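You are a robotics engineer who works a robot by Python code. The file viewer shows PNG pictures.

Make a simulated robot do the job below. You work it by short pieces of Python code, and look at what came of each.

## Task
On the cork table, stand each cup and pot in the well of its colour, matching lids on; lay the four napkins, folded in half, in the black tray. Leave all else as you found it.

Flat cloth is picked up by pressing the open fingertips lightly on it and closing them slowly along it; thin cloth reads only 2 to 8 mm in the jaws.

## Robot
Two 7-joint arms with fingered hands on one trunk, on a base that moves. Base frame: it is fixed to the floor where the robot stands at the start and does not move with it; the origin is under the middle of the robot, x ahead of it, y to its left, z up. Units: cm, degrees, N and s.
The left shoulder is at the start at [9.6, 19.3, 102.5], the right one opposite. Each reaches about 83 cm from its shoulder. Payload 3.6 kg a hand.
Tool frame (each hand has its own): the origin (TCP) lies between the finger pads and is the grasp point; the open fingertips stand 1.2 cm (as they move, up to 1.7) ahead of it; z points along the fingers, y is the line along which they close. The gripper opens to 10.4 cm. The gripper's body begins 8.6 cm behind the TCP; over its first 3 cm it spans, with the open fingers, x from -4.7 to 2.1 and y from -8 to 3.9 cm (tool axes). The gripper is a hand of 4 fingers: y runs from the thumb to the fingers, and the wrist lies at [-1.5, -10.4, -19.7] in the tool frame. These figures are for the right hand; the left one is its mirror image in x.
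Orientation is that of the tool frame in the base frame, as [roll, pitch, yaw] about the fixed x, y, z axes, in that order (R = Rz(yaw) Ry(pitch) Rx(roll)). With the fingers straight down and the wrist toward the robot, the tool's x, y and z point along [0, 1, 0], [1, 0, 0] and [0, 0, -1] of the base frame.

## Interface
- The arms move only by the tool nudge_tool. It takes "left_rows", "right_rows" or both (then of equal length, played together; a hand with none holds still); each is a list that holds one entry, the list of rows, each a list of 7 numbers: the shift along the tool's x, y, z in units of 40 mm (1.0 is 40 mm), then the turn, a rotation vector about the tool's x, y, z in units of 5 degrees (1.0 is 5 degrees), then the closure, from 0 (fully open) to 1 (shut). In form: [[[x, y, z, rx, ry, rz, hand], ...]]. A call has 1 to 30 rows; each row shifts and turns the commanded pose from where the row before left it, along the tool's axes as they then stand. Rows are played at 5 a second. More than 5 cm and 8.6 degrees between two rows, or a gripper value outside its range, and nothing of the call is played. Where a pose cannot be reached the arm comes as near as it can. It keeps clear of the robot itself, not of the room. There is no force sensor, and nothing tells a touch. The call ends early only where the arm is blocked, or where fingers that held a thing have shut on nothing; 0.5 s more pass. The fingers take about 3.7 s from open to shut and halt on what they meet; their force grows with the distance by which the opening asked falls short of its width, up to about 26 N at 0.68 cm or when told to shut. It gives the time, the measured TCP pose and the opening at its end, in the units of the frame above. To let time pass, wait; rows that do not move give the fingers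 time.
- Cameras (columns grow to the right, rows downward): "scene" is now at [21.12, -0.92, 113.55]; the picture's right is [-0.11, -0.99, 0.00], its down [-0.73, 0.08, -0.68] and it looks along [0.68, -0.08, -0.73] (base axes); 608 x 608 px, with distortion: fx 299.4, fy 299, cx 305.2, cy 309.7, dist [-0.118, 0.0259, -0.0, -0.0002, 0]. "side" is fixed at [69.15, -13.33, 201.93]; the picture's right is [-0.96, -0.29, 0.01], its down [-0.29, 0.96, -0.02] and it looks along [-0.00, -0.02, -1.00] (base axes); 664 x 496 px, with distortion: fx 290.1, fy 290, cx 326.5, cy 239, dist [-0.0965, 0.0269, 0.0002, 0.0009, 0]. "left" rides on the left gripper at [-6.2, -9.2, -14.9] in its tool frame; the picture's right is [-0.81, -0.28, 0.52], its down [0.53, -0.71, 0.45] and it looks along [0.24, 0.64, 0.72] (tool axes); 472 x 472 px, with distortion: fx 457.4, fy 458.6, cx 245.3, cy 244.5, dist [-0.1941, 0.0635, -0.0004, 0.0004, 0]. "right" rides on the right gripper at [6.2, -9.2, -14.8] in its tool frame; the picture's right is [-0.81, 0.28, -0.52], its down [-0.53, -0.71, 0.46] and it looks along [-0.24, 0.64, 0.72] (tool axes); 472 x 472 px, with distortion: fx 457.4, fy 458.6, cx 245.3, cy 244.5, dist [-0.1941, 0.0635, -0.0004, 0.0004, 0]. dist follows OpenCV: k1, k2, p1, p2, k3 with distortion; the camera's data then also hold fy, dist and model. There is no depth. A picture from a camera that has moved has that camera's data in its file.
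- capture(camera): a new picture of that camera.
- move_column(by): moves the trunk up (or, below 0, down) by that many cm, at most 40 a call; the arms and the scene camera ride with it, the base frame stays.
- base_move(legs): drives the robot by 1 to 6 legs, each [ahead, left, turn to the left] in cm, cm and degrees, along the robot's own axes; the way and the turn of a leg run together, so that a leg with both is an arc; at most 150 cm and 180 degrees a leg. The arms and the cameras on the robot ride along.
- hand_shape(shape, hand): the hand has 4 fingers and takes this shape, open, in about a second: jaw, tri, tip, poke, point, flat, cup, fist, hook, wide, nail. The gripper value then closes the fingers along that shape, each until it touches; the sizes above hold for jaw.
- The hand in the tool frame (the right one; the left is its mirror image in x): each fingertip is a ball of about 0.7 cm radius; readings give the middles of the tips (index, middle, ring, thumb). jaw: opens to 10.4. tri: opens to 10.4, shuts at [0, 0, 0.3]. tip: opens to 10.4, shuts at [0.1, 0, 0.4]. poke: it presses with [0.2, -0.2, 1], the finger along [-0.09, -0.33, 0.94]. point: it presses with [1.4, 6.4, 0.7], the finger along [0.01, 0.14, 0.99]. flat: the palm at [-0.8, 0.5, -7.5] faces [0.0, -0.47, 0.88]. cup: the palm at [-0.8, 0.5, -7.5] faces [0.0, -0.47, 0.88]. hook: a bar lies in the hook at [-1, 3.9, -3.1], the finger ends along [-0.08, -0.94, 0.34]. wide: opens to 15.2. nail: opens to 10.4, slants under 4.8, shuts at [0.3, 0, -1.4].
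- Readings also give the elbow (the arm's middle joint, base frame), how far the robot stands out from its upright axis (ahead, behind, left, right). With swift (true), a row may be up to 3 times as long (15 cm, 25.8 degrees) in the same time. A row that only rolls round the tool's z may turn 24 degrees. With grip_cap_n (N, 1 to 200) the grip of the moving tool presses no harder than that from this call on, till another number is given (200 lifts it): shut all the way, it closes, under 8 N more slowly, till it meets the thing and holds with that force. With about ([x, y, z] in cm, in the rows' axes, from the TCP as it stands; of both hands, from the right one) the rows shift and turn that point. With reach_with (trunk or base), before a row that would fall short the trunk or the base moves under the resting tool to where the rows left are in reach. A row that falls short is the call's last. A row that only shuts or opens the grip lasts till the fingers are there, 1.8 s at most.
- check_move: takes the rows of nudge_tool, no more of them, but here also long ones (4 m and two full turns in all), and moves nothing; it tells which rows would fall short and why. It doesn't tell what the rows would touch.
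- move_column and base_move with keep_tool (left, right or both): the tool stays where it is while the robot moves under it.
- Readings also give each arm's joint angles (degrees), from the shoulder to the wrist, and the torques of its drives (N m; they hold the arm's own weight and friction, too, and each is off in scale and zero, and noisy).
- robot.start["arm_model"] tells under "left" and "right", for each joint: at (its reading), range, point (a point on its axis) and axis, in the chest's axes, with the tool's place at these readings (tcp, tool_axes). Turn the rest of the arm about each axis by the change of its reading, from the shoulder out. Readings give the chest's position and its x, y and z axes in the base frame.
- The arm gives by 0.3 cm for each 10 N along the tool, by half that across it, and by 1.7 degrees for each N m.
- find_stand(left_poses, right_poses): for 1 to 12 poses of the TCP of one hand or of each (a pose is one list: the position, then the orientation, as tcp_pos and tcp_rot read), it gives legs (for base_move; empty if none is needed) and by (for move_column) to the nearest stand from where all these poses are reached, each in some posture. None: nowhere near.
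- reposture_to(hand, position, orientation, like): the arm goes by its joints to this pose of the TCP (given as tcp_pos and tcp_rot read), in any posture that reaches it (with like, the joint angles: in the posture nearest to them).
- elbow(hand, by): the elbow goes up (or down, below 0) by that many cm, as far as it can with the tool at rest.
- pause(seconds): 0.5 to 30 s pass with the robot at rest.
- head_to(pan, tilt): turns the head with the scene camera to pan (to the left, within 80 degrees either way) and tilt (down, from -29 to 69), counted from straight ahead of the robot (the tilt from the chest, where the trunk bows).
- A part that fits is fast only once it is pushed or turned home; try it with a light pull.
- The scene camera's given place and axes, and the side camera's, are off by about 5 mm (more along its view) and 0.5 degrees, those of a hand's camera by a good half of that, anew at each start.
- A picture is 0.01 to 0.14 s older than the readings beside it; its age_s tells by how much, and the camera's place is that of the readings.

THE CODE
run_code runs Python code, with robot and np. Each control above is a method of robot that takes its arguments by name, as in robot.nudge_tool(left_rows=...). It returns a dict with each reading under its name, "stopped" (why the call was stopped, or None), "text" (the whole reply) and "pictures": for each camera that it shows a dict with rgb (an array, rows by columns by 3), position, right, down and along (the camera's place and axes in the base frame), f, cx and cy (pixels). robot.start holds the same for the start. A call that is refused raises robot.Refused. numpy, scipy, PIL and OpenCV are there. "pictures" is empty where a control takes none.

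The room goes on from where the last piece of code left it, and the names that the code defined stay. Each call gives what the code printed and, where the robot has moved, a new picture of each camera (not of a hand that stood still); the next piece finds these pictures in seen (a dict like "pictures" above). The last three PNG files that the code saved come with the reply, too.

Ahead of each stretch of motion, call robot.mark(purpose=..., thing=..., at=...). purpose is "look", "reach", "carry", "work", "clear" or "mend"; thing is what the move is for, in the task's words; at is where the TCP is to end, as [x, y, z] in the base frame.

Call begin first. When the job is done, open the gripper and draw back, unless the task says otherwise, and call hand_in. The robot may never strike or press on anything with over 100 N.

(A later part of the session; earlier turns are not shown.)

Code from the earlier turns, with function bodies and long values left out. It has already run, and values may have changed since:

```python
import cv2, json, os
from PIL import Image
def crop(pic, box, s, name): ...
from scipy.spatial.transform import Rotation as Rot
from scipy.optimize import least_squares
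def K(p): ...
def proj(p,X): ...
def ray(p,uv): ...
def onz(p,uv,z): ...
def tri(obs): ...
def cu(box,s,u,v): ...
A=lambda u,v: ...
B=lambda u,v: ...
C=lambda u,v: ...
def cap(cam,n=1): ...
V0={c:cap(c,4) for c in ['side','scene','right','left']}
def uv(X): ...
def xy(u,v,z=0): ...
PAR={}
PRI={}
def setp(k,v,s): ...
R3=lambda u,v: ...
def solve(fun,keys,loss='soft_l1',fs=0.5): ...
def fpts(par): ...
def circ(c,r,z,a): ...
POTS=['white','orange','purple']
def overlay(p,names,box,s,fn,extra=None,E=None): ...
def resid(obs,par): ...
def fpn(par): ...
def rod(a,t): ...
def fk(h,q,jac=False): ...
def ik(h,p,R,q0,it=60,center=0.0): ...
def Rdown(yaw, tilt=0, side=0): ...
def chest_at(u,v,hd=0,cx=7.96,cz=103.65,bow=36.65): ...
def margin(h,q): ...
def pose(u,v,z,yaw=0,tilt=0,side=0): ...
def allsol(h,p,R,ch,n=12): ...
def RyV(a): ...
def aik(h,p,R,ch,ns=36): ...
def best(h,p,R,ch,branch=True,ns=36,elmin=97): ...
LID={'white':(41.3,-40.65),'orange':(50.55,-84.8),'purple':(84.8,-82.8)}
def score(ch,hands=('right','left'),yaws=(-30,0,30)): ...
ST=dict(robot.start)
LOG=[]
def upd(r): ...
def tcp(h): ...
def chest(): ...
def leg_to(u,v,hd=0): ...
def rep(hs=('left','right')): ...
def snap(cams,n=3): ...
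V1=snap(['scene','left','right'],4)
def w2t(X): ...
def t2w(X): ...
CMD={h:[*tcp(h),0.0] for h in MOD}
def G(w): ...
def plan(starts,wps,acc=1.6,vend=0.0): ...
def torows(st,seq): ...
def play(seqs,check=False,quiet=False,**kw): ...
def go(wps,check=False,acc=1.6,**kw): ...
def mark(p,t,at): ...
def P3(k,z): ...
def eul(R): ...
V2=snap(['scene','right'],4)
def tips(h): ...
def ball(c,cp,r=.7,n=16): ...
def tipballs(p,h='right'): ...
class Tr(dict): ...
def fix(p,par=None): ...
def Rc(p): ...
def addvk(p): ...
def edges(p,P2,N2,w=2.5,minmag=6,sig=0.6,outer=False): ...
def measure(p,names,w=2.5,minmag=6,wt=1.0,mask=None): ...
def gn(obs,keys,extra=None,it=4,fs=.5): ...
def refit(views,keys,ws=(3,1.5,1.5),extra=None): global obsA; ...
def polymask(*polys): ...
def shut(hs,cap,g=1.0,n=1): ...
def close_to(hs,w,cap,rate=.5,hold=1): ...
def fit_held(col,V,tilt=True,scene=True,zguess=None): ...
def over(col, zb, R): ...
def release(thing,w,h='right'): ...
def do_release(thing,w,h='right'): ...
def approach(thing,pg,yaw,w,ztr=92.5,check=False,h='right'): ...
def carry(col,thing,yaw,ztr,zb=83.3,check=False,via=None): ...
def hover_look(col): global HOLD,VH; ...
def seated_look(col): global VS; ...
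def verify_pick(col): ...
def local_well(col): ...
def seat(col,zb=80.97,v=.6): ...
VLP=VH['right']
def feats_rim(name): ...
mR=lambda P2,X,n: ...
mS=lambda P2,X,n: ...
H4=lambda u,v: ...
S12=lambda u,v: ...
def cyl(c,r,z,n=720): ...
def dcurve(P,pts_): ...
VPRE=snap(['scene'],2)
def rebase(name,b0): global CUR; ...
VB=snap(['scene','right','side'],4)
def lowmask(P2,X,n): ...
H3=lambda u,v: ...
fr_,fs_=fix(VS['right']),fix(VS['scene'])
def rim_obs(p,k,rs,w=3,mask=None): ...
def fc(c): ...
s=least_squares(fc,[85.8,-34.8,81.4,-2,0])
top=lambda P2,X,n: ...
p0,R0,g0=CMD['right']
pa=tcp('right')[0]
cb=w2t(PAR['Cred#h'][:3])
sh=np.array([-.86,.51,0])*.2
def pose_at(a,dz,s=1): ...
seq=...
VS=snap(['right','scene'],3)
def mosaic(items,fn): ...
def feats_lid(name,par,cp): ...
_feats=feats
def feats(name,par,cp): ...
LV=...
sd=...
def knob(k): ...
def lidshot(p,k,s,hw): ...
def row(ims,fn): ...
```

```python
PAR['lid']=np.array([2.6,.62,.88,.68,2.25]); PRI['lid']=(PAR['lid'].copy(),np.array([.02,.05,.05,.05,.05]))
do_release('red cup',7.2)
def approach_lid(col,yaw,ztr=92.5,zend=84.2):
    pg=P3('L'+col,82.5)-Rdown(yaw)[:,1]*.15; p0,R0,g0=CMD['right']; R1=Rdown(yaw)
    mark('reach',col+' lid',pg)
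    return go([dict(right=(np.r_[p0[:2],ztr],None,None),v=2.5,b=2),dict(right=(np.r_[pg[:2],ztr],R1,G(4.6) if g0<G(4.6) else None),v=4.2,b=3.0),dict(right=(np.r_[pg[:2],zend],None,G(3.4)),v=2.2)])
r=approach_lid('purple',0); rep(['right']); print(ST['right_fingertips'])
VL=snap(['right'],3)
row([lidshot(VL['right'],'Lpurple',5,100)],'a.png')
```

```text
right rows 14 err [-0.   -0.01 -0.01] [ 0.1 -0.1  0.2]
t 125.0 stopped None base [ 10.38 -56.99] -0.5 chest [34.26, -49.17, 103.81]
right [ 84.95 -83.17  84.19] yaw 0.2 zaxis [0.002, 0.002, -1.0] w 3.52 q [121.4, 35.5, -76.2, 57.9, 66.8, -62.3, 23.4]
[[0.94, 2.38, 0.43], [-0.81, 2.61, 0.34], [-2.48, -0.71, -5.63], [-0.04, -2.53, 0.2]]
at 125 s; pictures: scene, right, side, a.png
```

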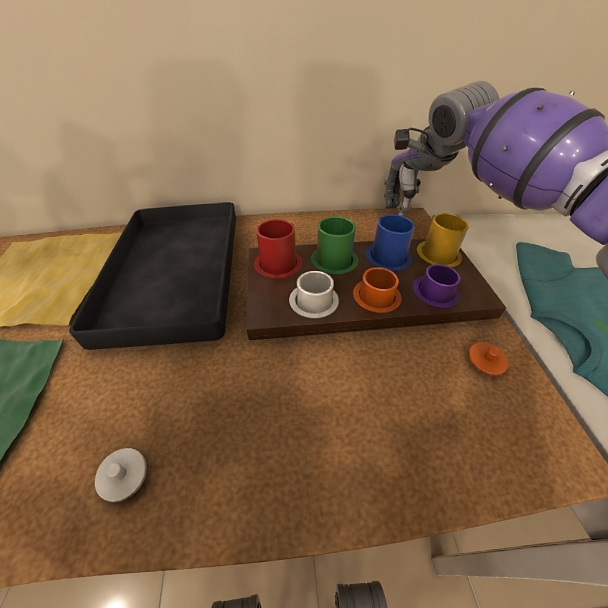

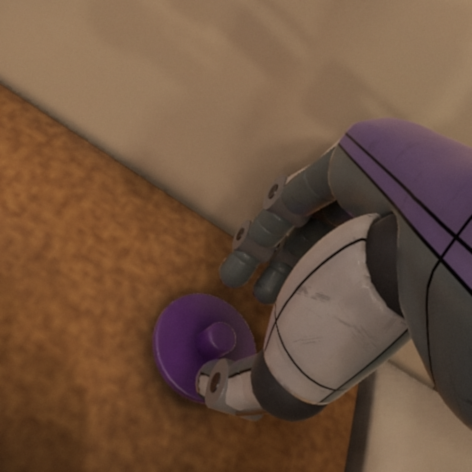

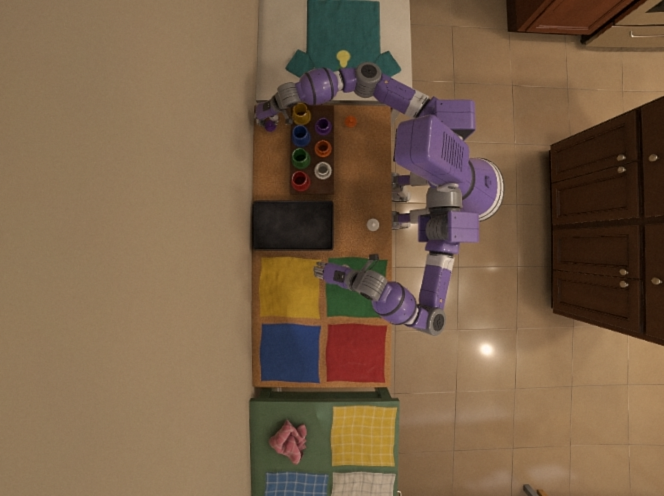

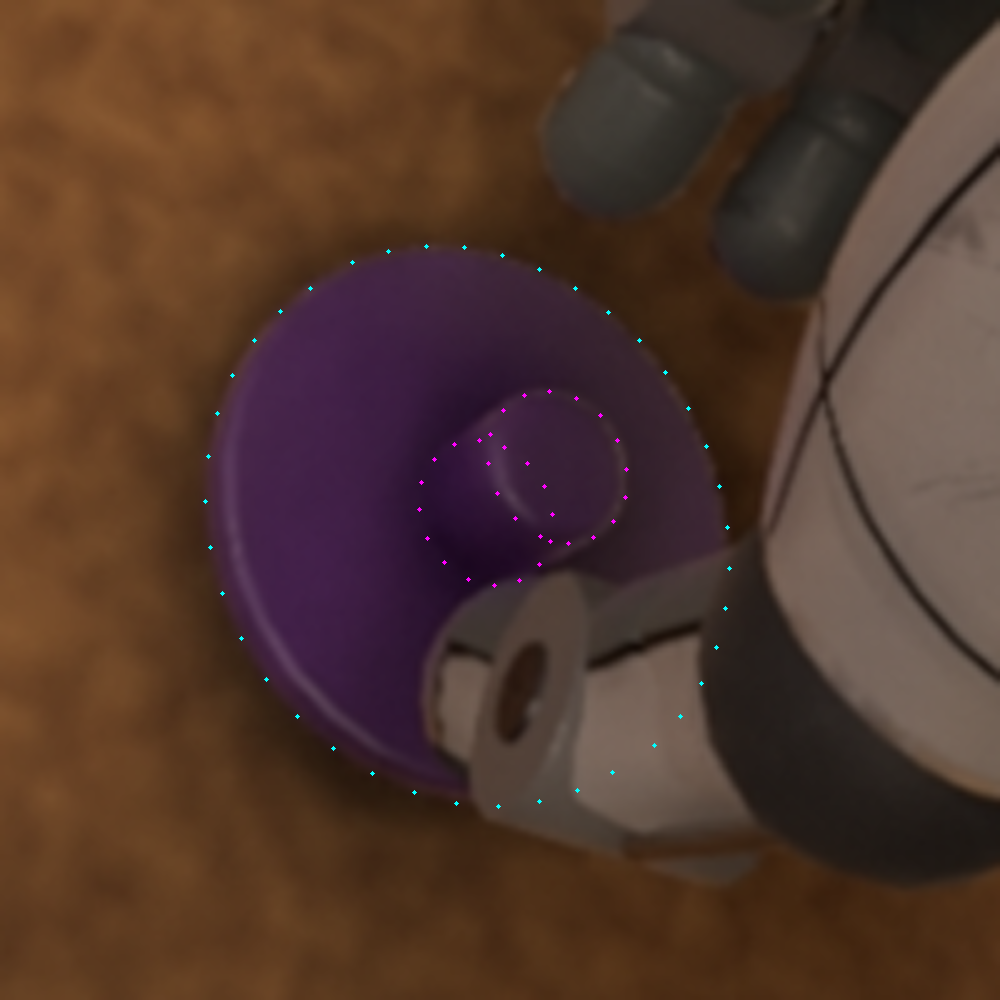

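```python
p0=CMD['right'][0]
go([dict(right=(np.r_[p0[:2],82.5],None,G(2.6)),v=.8)])
close_to(['right'],.35,4,rate=.6,hold=2)
VL=snap(['right'],3)
row([lidshot(VL['right'],'Lpurple',5,100)],'a.png'); rep(['right'])
```

```text
right rows 3 err [-0.01 -0.01  0.04] [ 0.1 -0.1  0.2]
right t 129.0 width 1.02 [[0.89, 1.09, 0.34], [-0.79, 1.18, 0.27], [-2.47, -0.62, -6.06], [0.01, -1.05, 0.22]]
t 129.0 stopped None base [ 10.38 -56.99] -0.5 chest [34.28, -49.17, 103.74]
right [ 84.94 -83.17  82.52] yaw 0.3 zaxis [0.002, 0.002, -1.0] w 1.02 q [121.1, 35.9, -79.0, 58.1, 67.8, -59.8, 24.3]
at 129 s; pictures: scene, right, side, a.png
```

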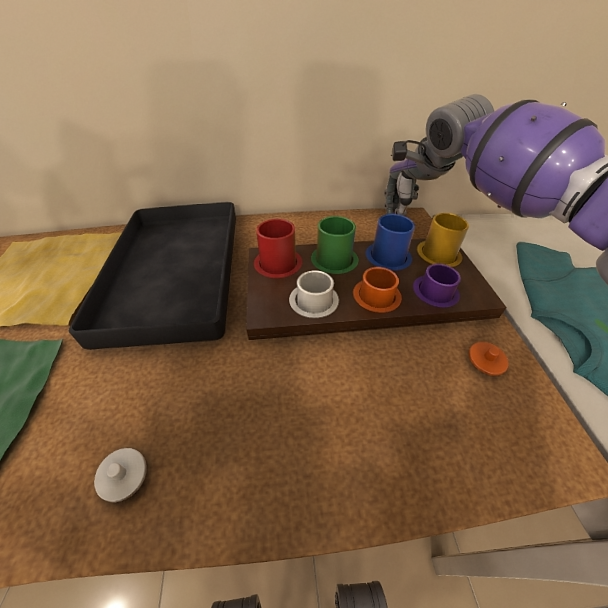

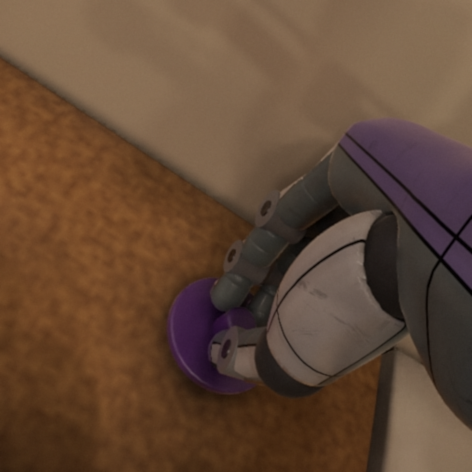

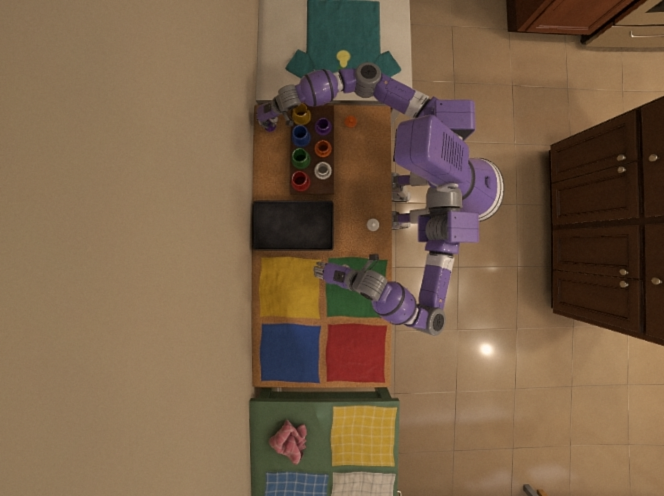

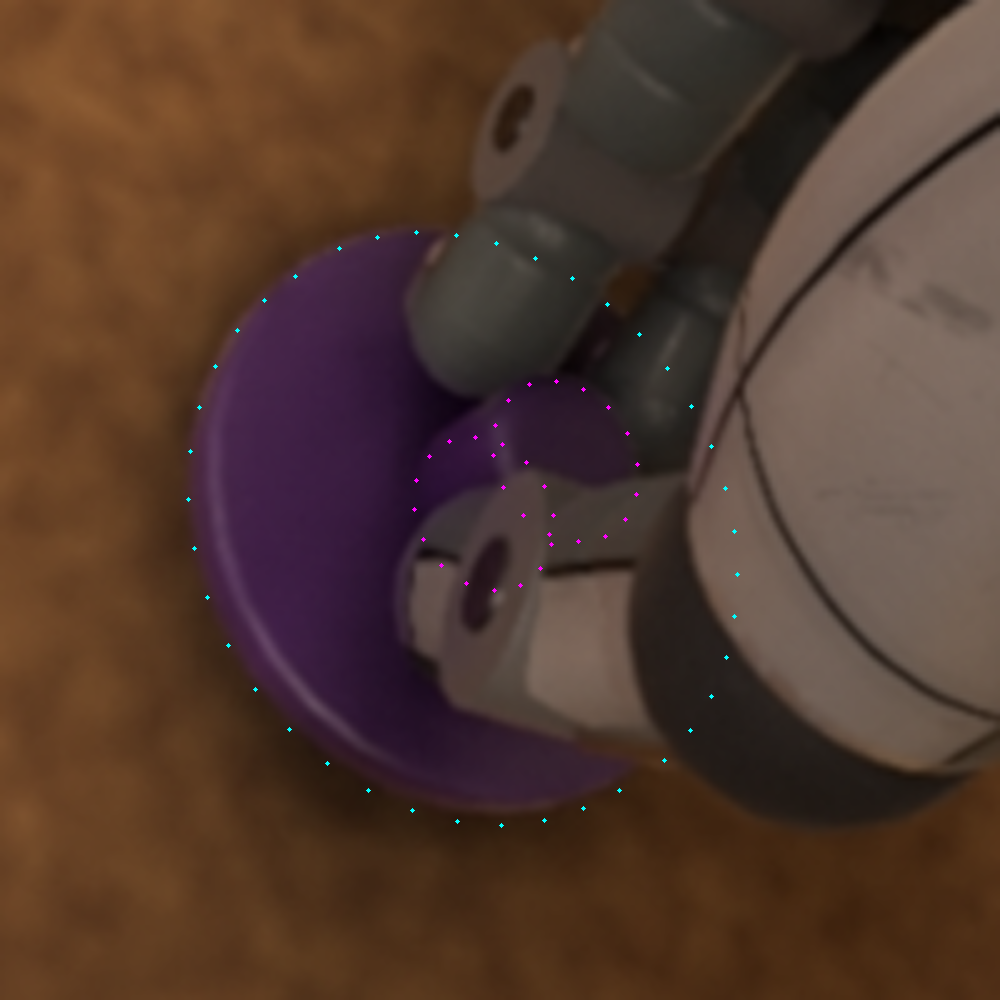

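```python
VP=snap(['scene'],4)
top=lambda P2,X,n:X[:,2]>83.3
for n in POTS:
    kk='C'+n+'#w'; PAR['s_'+n]=np.array([2.48,4.68]); PRI[kk]=(np.r_[PAR['W'+n],81.05],np.array([.1,.1,.3]))
    for w in(2,1.5): sd=gn(sum([measure(p,[kk],w=w,mask=top) for p in (VP['scene'],VPRE['scene'],VB['scene'])],[]),[kk],it=2)
    print(n,PAR[kk],sd[kk],PAR['W'+n])
LH=np.array([0,.23,2.12])
def carry_lid(col,yaw,ztr,zh=86.3):
    p0,R0,g0=CMD['right']; R1=Rdown(yaw); ph=P3('C'+col+'#w',zh)-R1@LH
    mark('carry',col+' lid',ph-[0,0,1.1])
    return go([dict(right=(p0+[0,0,1.2],None,None),v=1.0),dict(right=(np.r_[p0[:2],ztr],None,None),v=2.5,b=3),dict(right=(np.r_[ph[:2],ztr],R1,None),v=3.6,b=2.5),dict(right=(ph,None,None),v=1.8)],acc=1.2)
LIDGRIP=polymask([(204,345),(214,322),(206,288),(212,268),(222,240),(262,190),(335,135),(360,110),(480,110),(480,440),(400,350),(330,385),(290,402),(245,388),(214,378)])
def lid_look(col):
    global VL
    VL=snap(['right','scene'],4); print(ST['right_gripper_width'],ST['right_fingertips'])
    k='L'+col+'#h'; p,R=tcp('right'); pw=t2w(p); c=pw+R@LH; PAR[k]=np.r_[c,0,0]; PRI[k]=(PAR[k].copy(),np.array([.2,.2,.12,3,3]))
    for w in (5,3,2): sd=gn(measure(VL['right'],[k],w=w,mask=LIDGRIP),[k],it=3,fs=max(.7,w/4))
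    print('lid',PAR[k],sd[k],'tool',R.T@(PAR[k][:3]-pw),'pot',PAR['C'+col+'#w'])
    kk='C'+col+'#w'
    overlay(VL['right'],[k,kk],(110,240,310,450),5,'a.png',extra=cyl(np.r_[PAR[kk],0,0],2.48,4.68,50))
    c=proj(fix(VL['scene']),PAR[k][:3])[0].astype(int); overlay(VL['scene'],[k,kk],(c[0]-40,c[1]-35,c[0]+40,c[1]+45),12,'b.png',extra=cyl(np.r_[PAR[kk],0,0],2.48,4.68,50))
carry_lid('purple',25,93); lid_look('purple')
```

```text
white [ 78.37 -42.11  81.23] [0.09 0.03 0.07] [ 78.36 -42.03]
orange [ 81.05 -50.99  80.85] [0.09 0.03 0.07] [ 81.1  -50.99]
purple [ 83.83 -59.97  81.2 ] [0.09 0.04 0.07] [ 83.85 -59.97]
right rows 16 err [-0.05  0.    0.01] [-0.2  0.1  0. ]
1.06 [[0.78, 1.06, 0.2], [-0.79, 1.18, 0.27], [-2.48, -0.54, -6.17], [-0.09, -1.09, 0.23]]
lid [ 83.8  -60.07  86.25  -2.8   -0.91] [0.07 0.03 0.1  1.66 2.47] tool [-0.07  0.2   2.18] pot [ 83.83 -59.97  81.2 ]
at 133 s; pictures: scene, right, side, a.png, b.png
```

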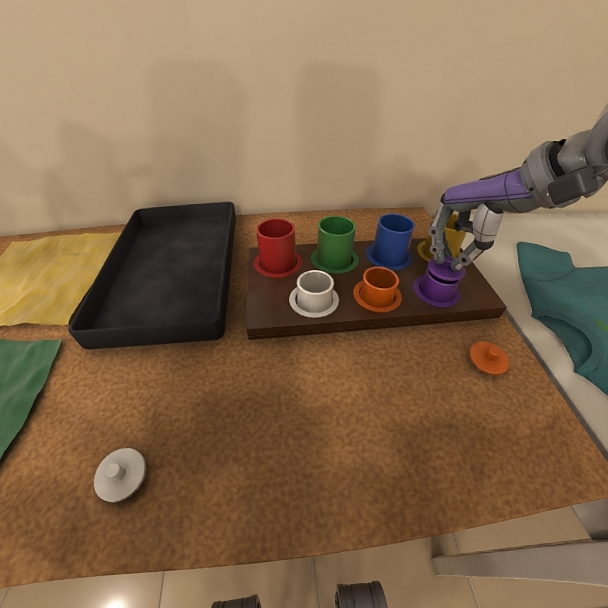

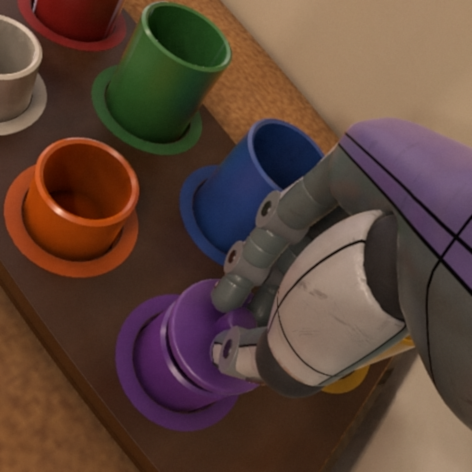

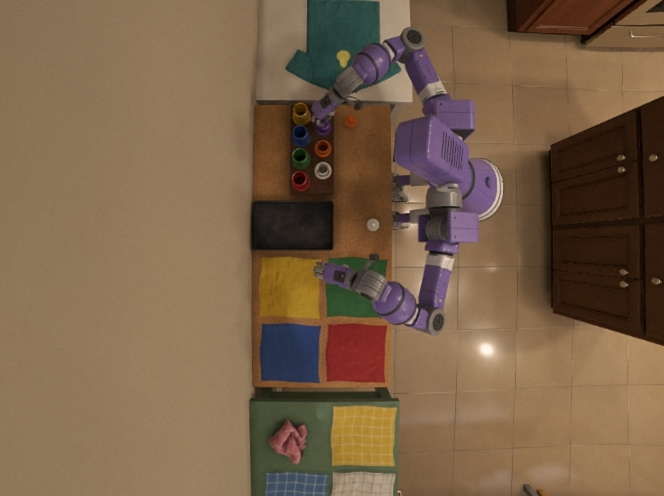

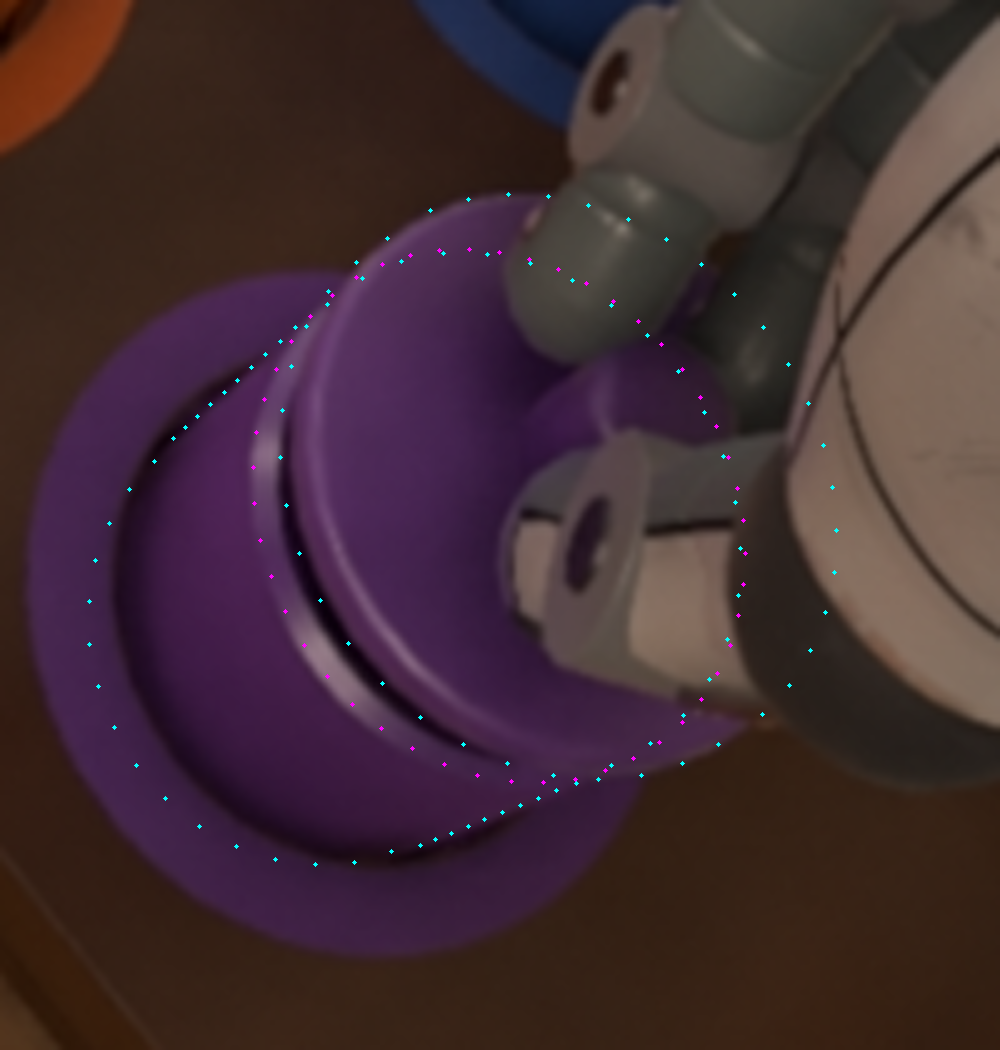

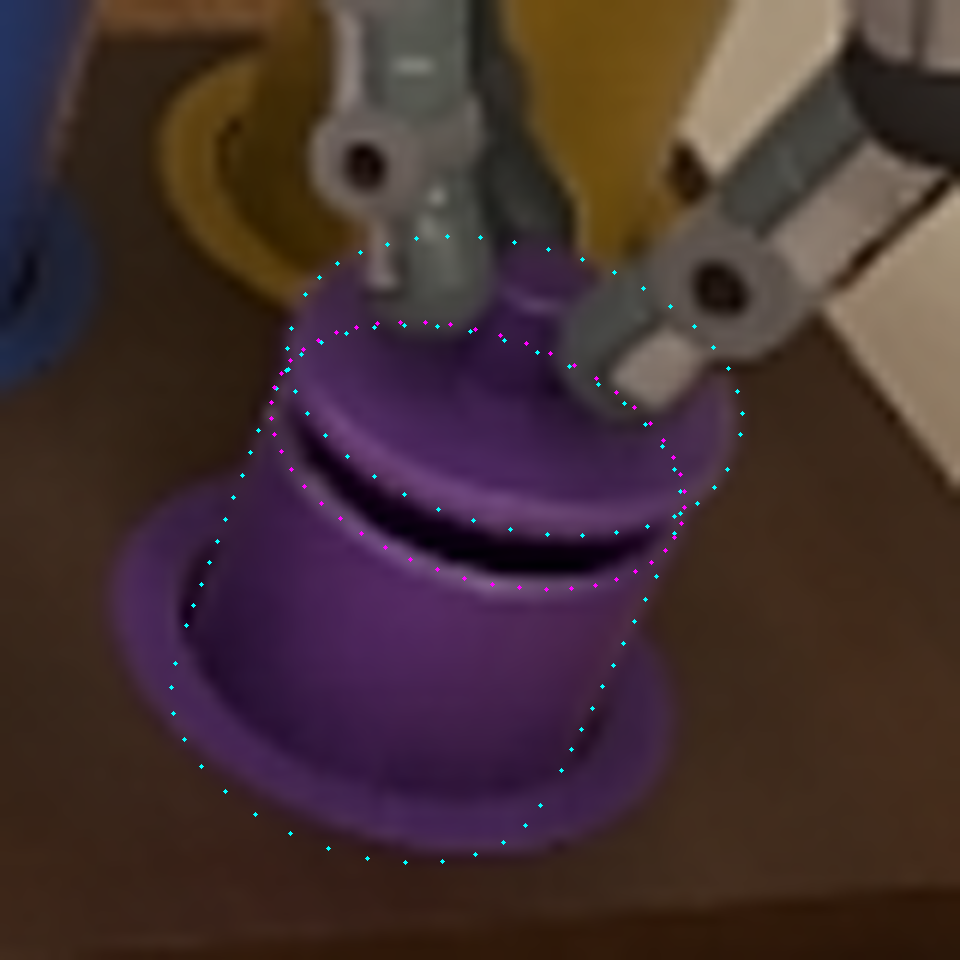

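```python
p0,R0,g0=CMD['right']; d=np.array([0,.08,0])
play({'right':[(p0+d-[0,0,a],R0,g0) for a in (.1,.35,.65,.9,1.05)]})
print(ST['right_joint torques'],LOG[-2]['right_joint torques'])
lid_look('purple')
```

```text
right rows 5 err [-0.   -0.    0.01] [-0.2  0.1 -0.1]
[9.92, 1.11, 5.99, 1.67, -0.05, 0.49, 0.03] [11.04, 1.02, 6.48, 1.32, -0.03, 0.69, 0.06]
1.02 [[0.79, 0.98, 0.29], [-0.88, 1.27, 0.34], [-2.48, -0.54, -6.17], [-0.09, -1.09, 0.23]]
lid [ 83.9  -59.93  85.25   1.5   -0.27] [0.07 0.04 0.1  2.04 2.39] tool [-0.08  0.27  2.13] pot [ 83.83 -59.97  81.2 ]
at 134 s; pictures: scene, right, side, a.png, b.png
```

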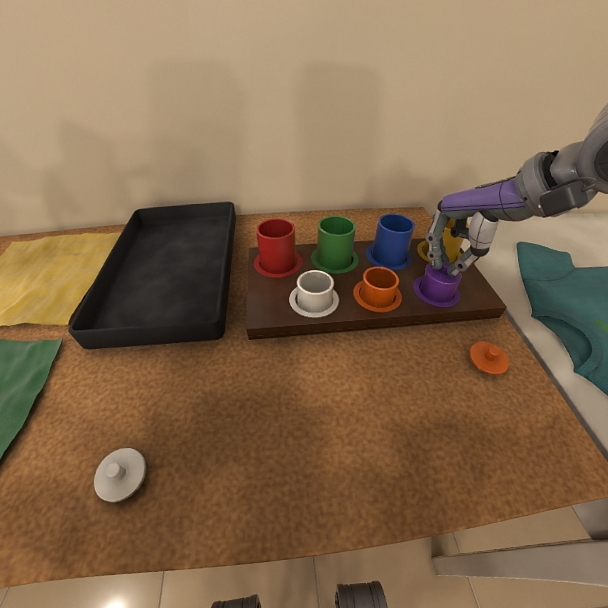

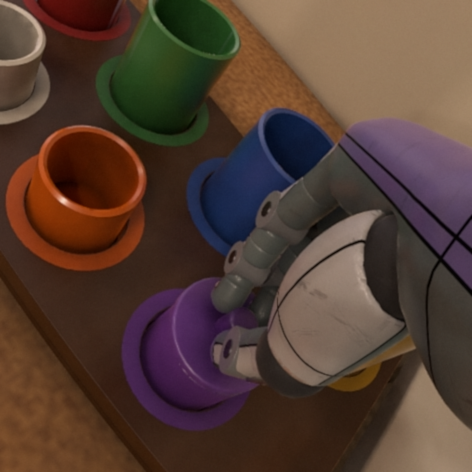

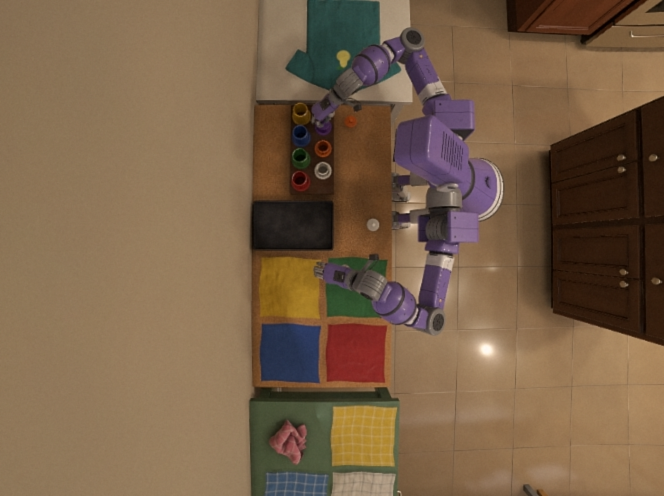

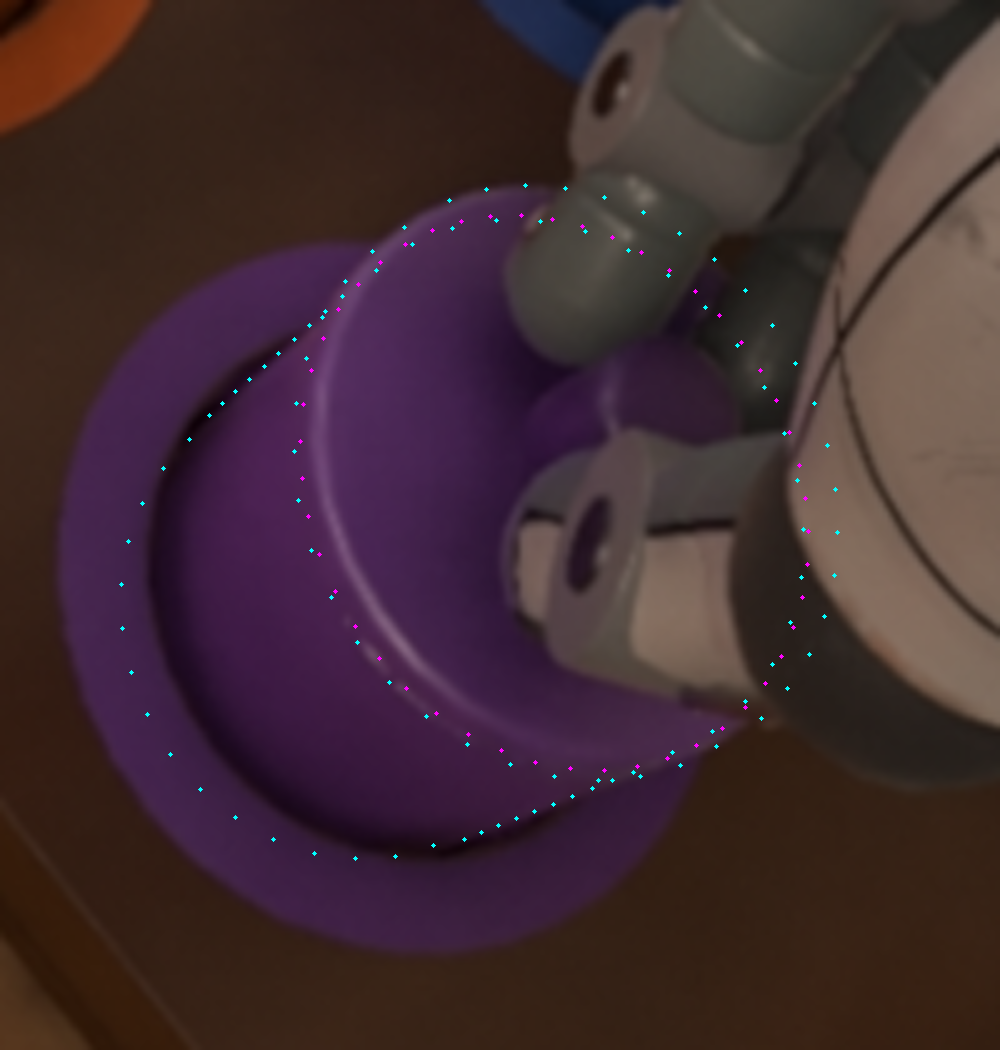

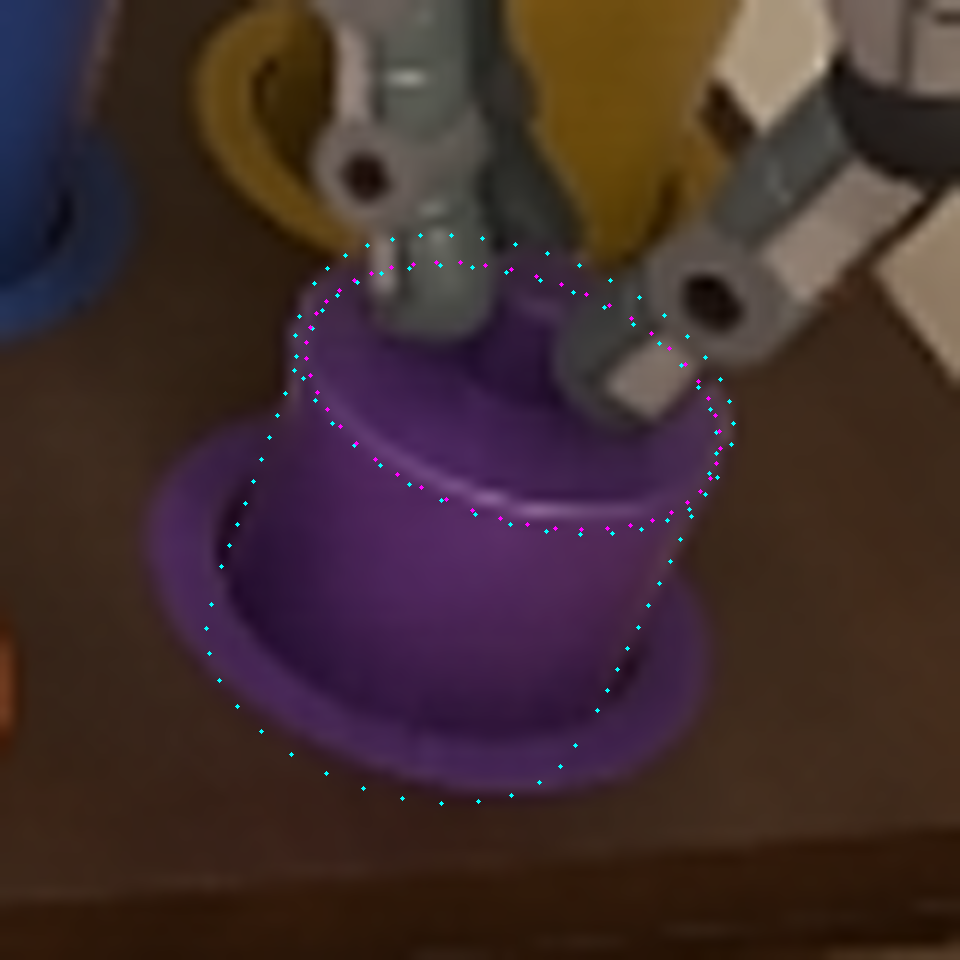

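```python
p0,R0,g0=CMD['right']; pseat=p0.copy()
mark('work','purple lid',p0-[0,0,1.0])
play({'right':[(p0-[0,0,a],R0,g0) for a in (.25,.5,.75,1.0,1.0)]})
print(ST['right_joint torques'],ST['right_gripper_width'],ST['right_fingertips']); rep(['right'])
VL2=snap(['right','scene'],3); k='Lpurple#h'; kk='Cpurple#w'
overlay(VL2['right'],[k],(110,240,310,450),5,'a.png')
c=proj(fix(VL2['scene']),PAR[k][:3])[0].astype(int); overlay(VL2['scene'],[k],(c[0]-40,c[1]-35,c[0]+40,c[1]+45),12,'b.png')
def force(h,t1,t0):
    ch=chest(); p,R,P,J=fk(h,ST[h+'_joint angles'],True); dt=np.array(t1)-np.array(t0)
    F=np.linalg.lstsq(J[:3].T/100,-dt,rcond=None)[0]; return ch[1]@F
print(force('right',ST['right_joint torques'],LOG[-3]['right_joint torques']))
```

```text
right rows 5 err [-0.    0.01  0.78] [-0.1 -0.2 -0.1]
[4.62, -0.24, 1.12, 1.48, 0.34, -0.49, -0.06] 1.09 [[0.79, 0.98, 0.29], [-0.94, 1.1, 0.4], [-2.48, -0.54, -6.17], [-0.09, -1.09, 0.23]]
t 135.0 stopped None base [ 10.38 -56.99] -0.5 chest [34.18, -49.17, 103.68]
right [ 62.29 -82.02  87.15] yaw 24.9 zaxis [0.003, -0.002, -1.0] w 1.09 q [118.9, 73.5, -72.7, 118.4, 79.8, -64.9, 21.3]
[-1.56 -2.65 15.38]
at 135 s; pictures: scene, side, a.png, b.png
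```

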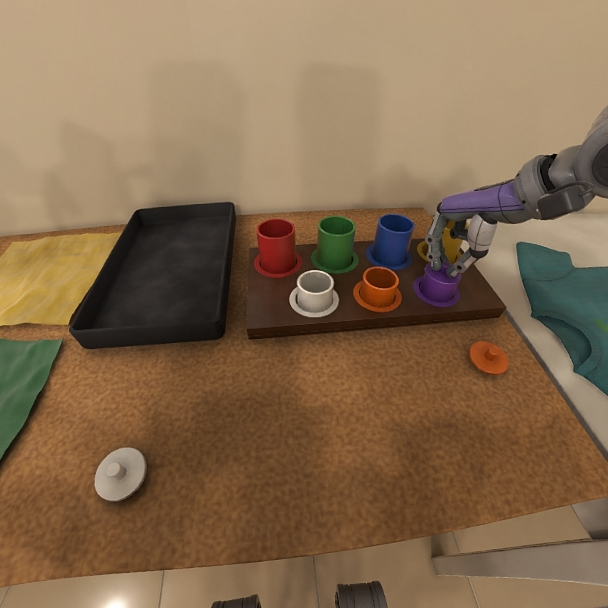

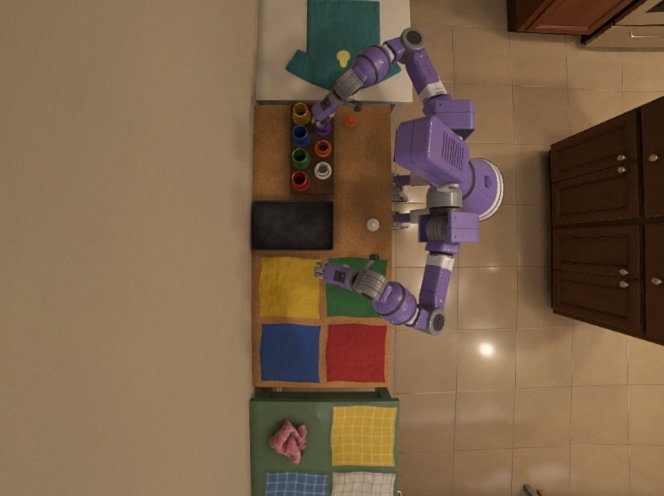

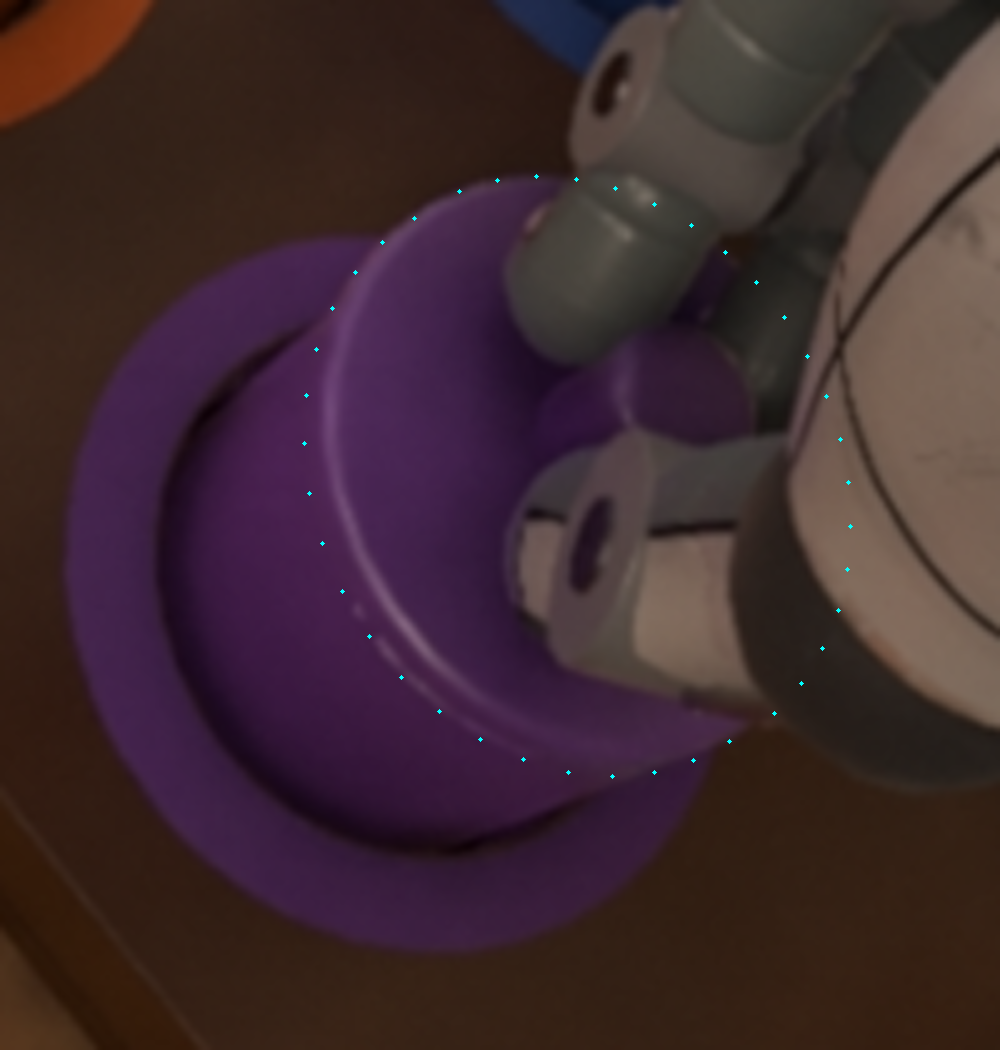

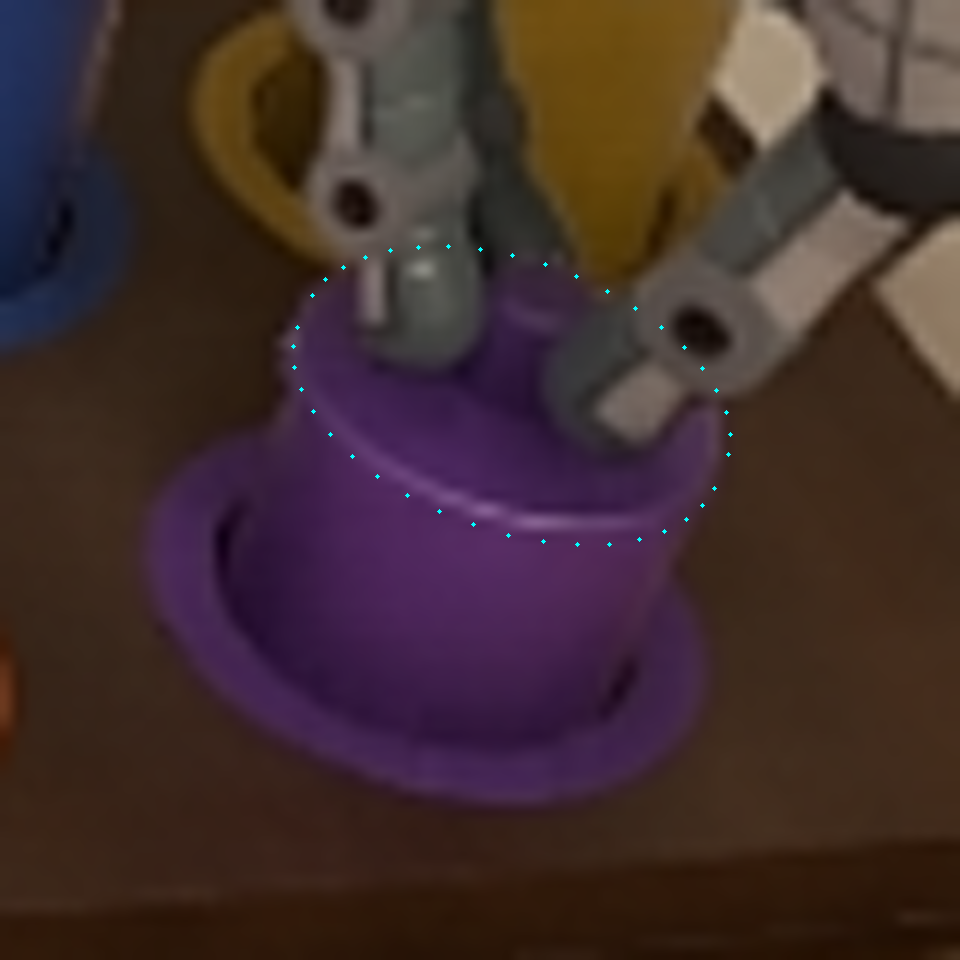

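```python
mark('work','purple lid',pseat+[0,0,.2])
play({'right':[(pseat-[0,0,a],R0,g0) for a in (1.25,1.45,1.45,.9,.3,-.05,-.22)]})
print(ST['right_joint torques'],ST['right_gripper_width']); rep(['right'])
VL2=snap(['right','scene'],3)
overlay(VL2['right'],[k],(110,240,310,450),5,'a.png')
c=proj(fix(VL2['scene']),PAR[k][:3])[0].astype(int); overlay(VL2['scene'],[k],(c[0]-40,c[1]-35,c[0]+40,c[1]+45),12,'b.png')
```

```text
right rows 7 err [-0.03 -0.01 -0.01] [-0.2  0.1 -0.1]
[11.42, 0.38, 6.71, 1.29, 0.06, 0.58, 0.03] 0.99
t 136.8 stopped None base [ 10.38 -56.99] -0.5 chest [34.29, -49.17, 103.66]
right [ 62.26 -82.03  87.58] yaw 24.9 zaxis [-0.002, -0.003, -1.0] w 0.99 q [119.2, 73.4, -71.9, 118.3, 80.6, -66.0, 21.1]
at 137 s; pictures: scene, right, side, a.png, b.png
```

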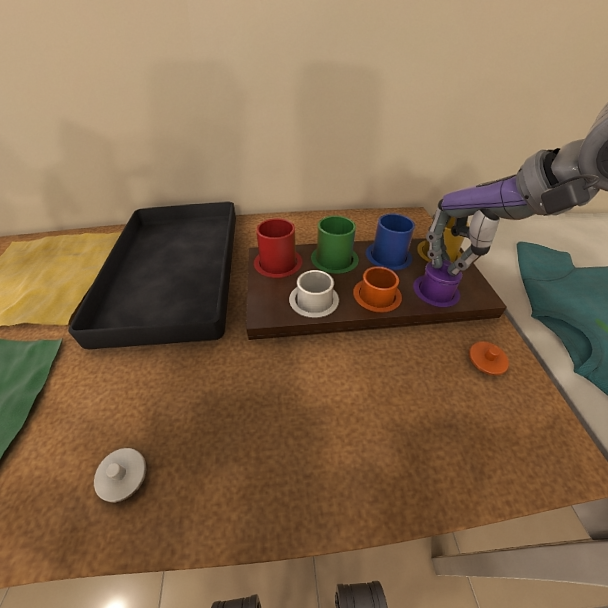

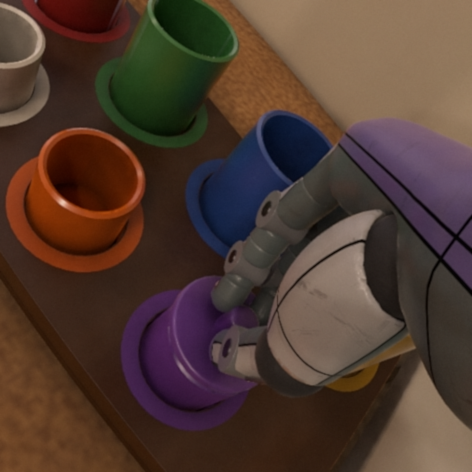

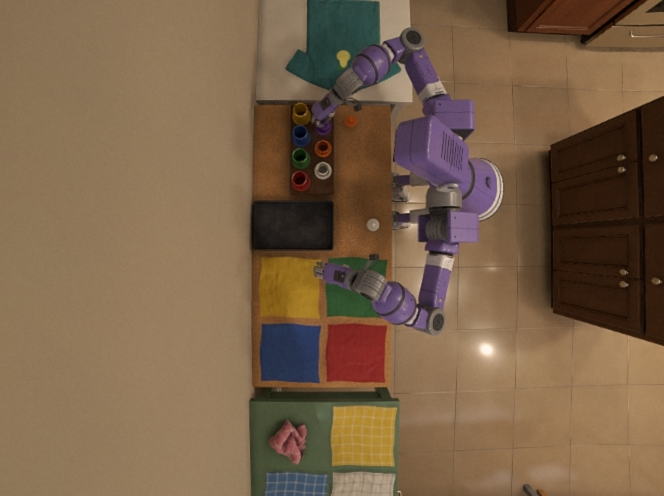

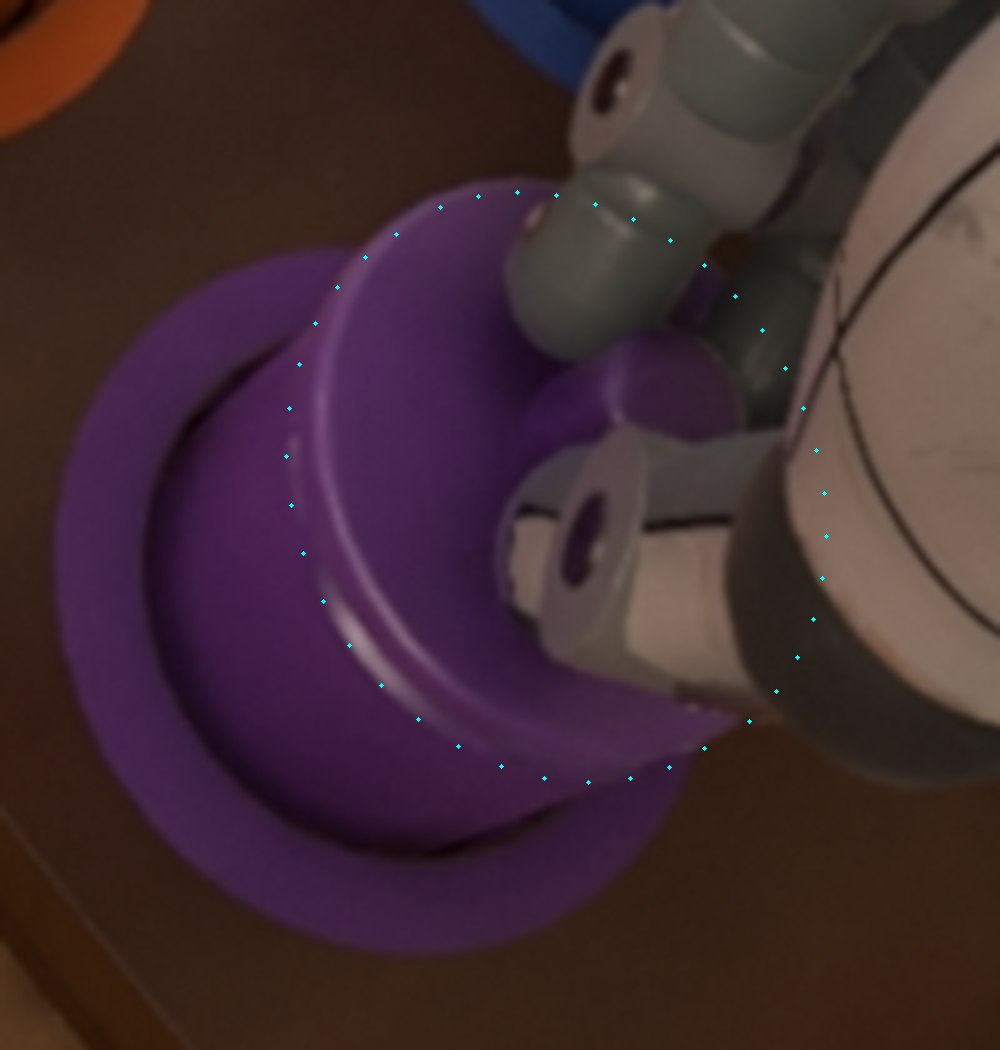

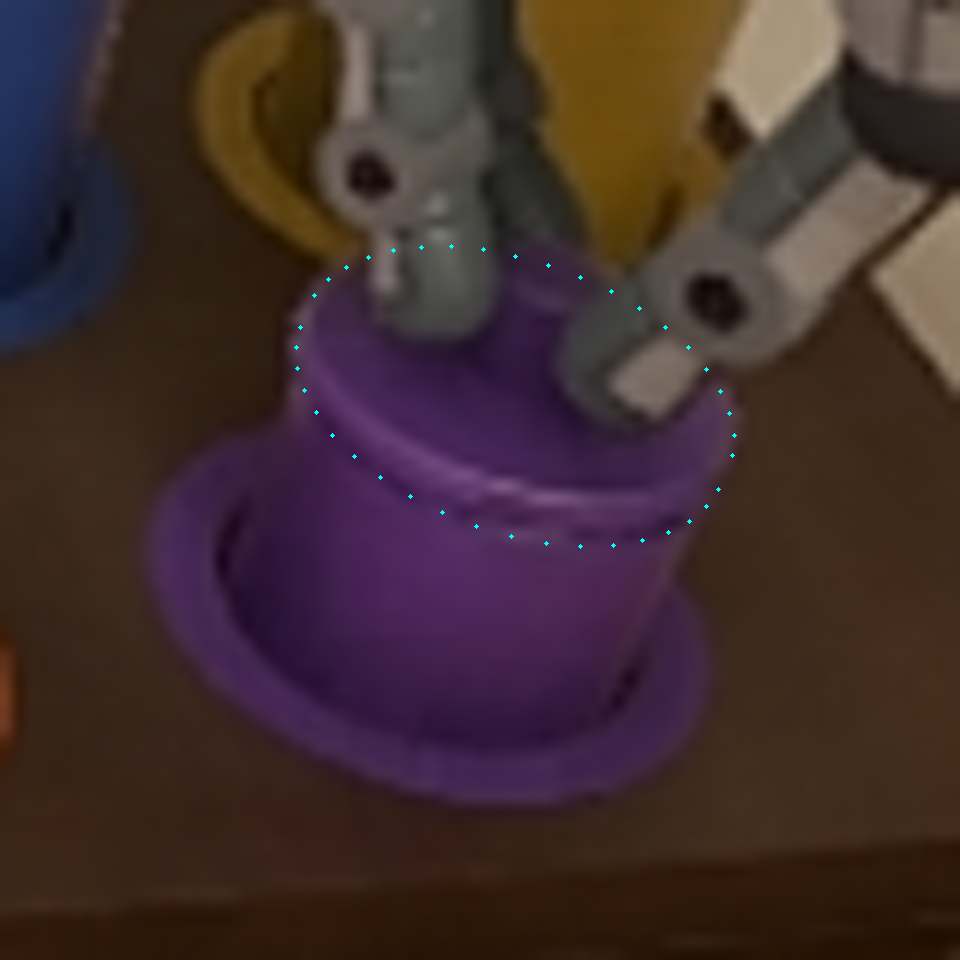

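```python
mark('carry','purple lid',pseat-[0,0,.2])
play({'right':[(pseat-[0,0,a],R0,g0) for a in (0,.2,.3)]})
do_release('purple lid',3.4)
r=approach_lid('orange',65,ztr=90.5); rep(['right'])
VL=snap(['right','scene'],3)
row([lidshot(VL['right'],'Lorange',4,100)],'a.png')
crop(VL['scene'],(240,200,500,330),5,'b.png')
```

```text
right rows 3 err [-0.01  0.02  0.12] [-0.1  0.  -0.1]
right rows 12 err [-0.04 -0.02 -0.04] [ 0.1 -0.   0.3]
t 142.9 stopped None base [ 10.38 -56.99] -0.5 chest [34.29, -49.17, 103.69]
right [ 50.66 -85.29  84.16] yaw 65.3 zaxis [0.001, 0.002, -1.0] w 3.36 q [111.9, 92.2, -72.9, 123.1, 114.6, -61.8, -40.1]
at 143 s; pictures: scene, right, side, a.png, b.png
```

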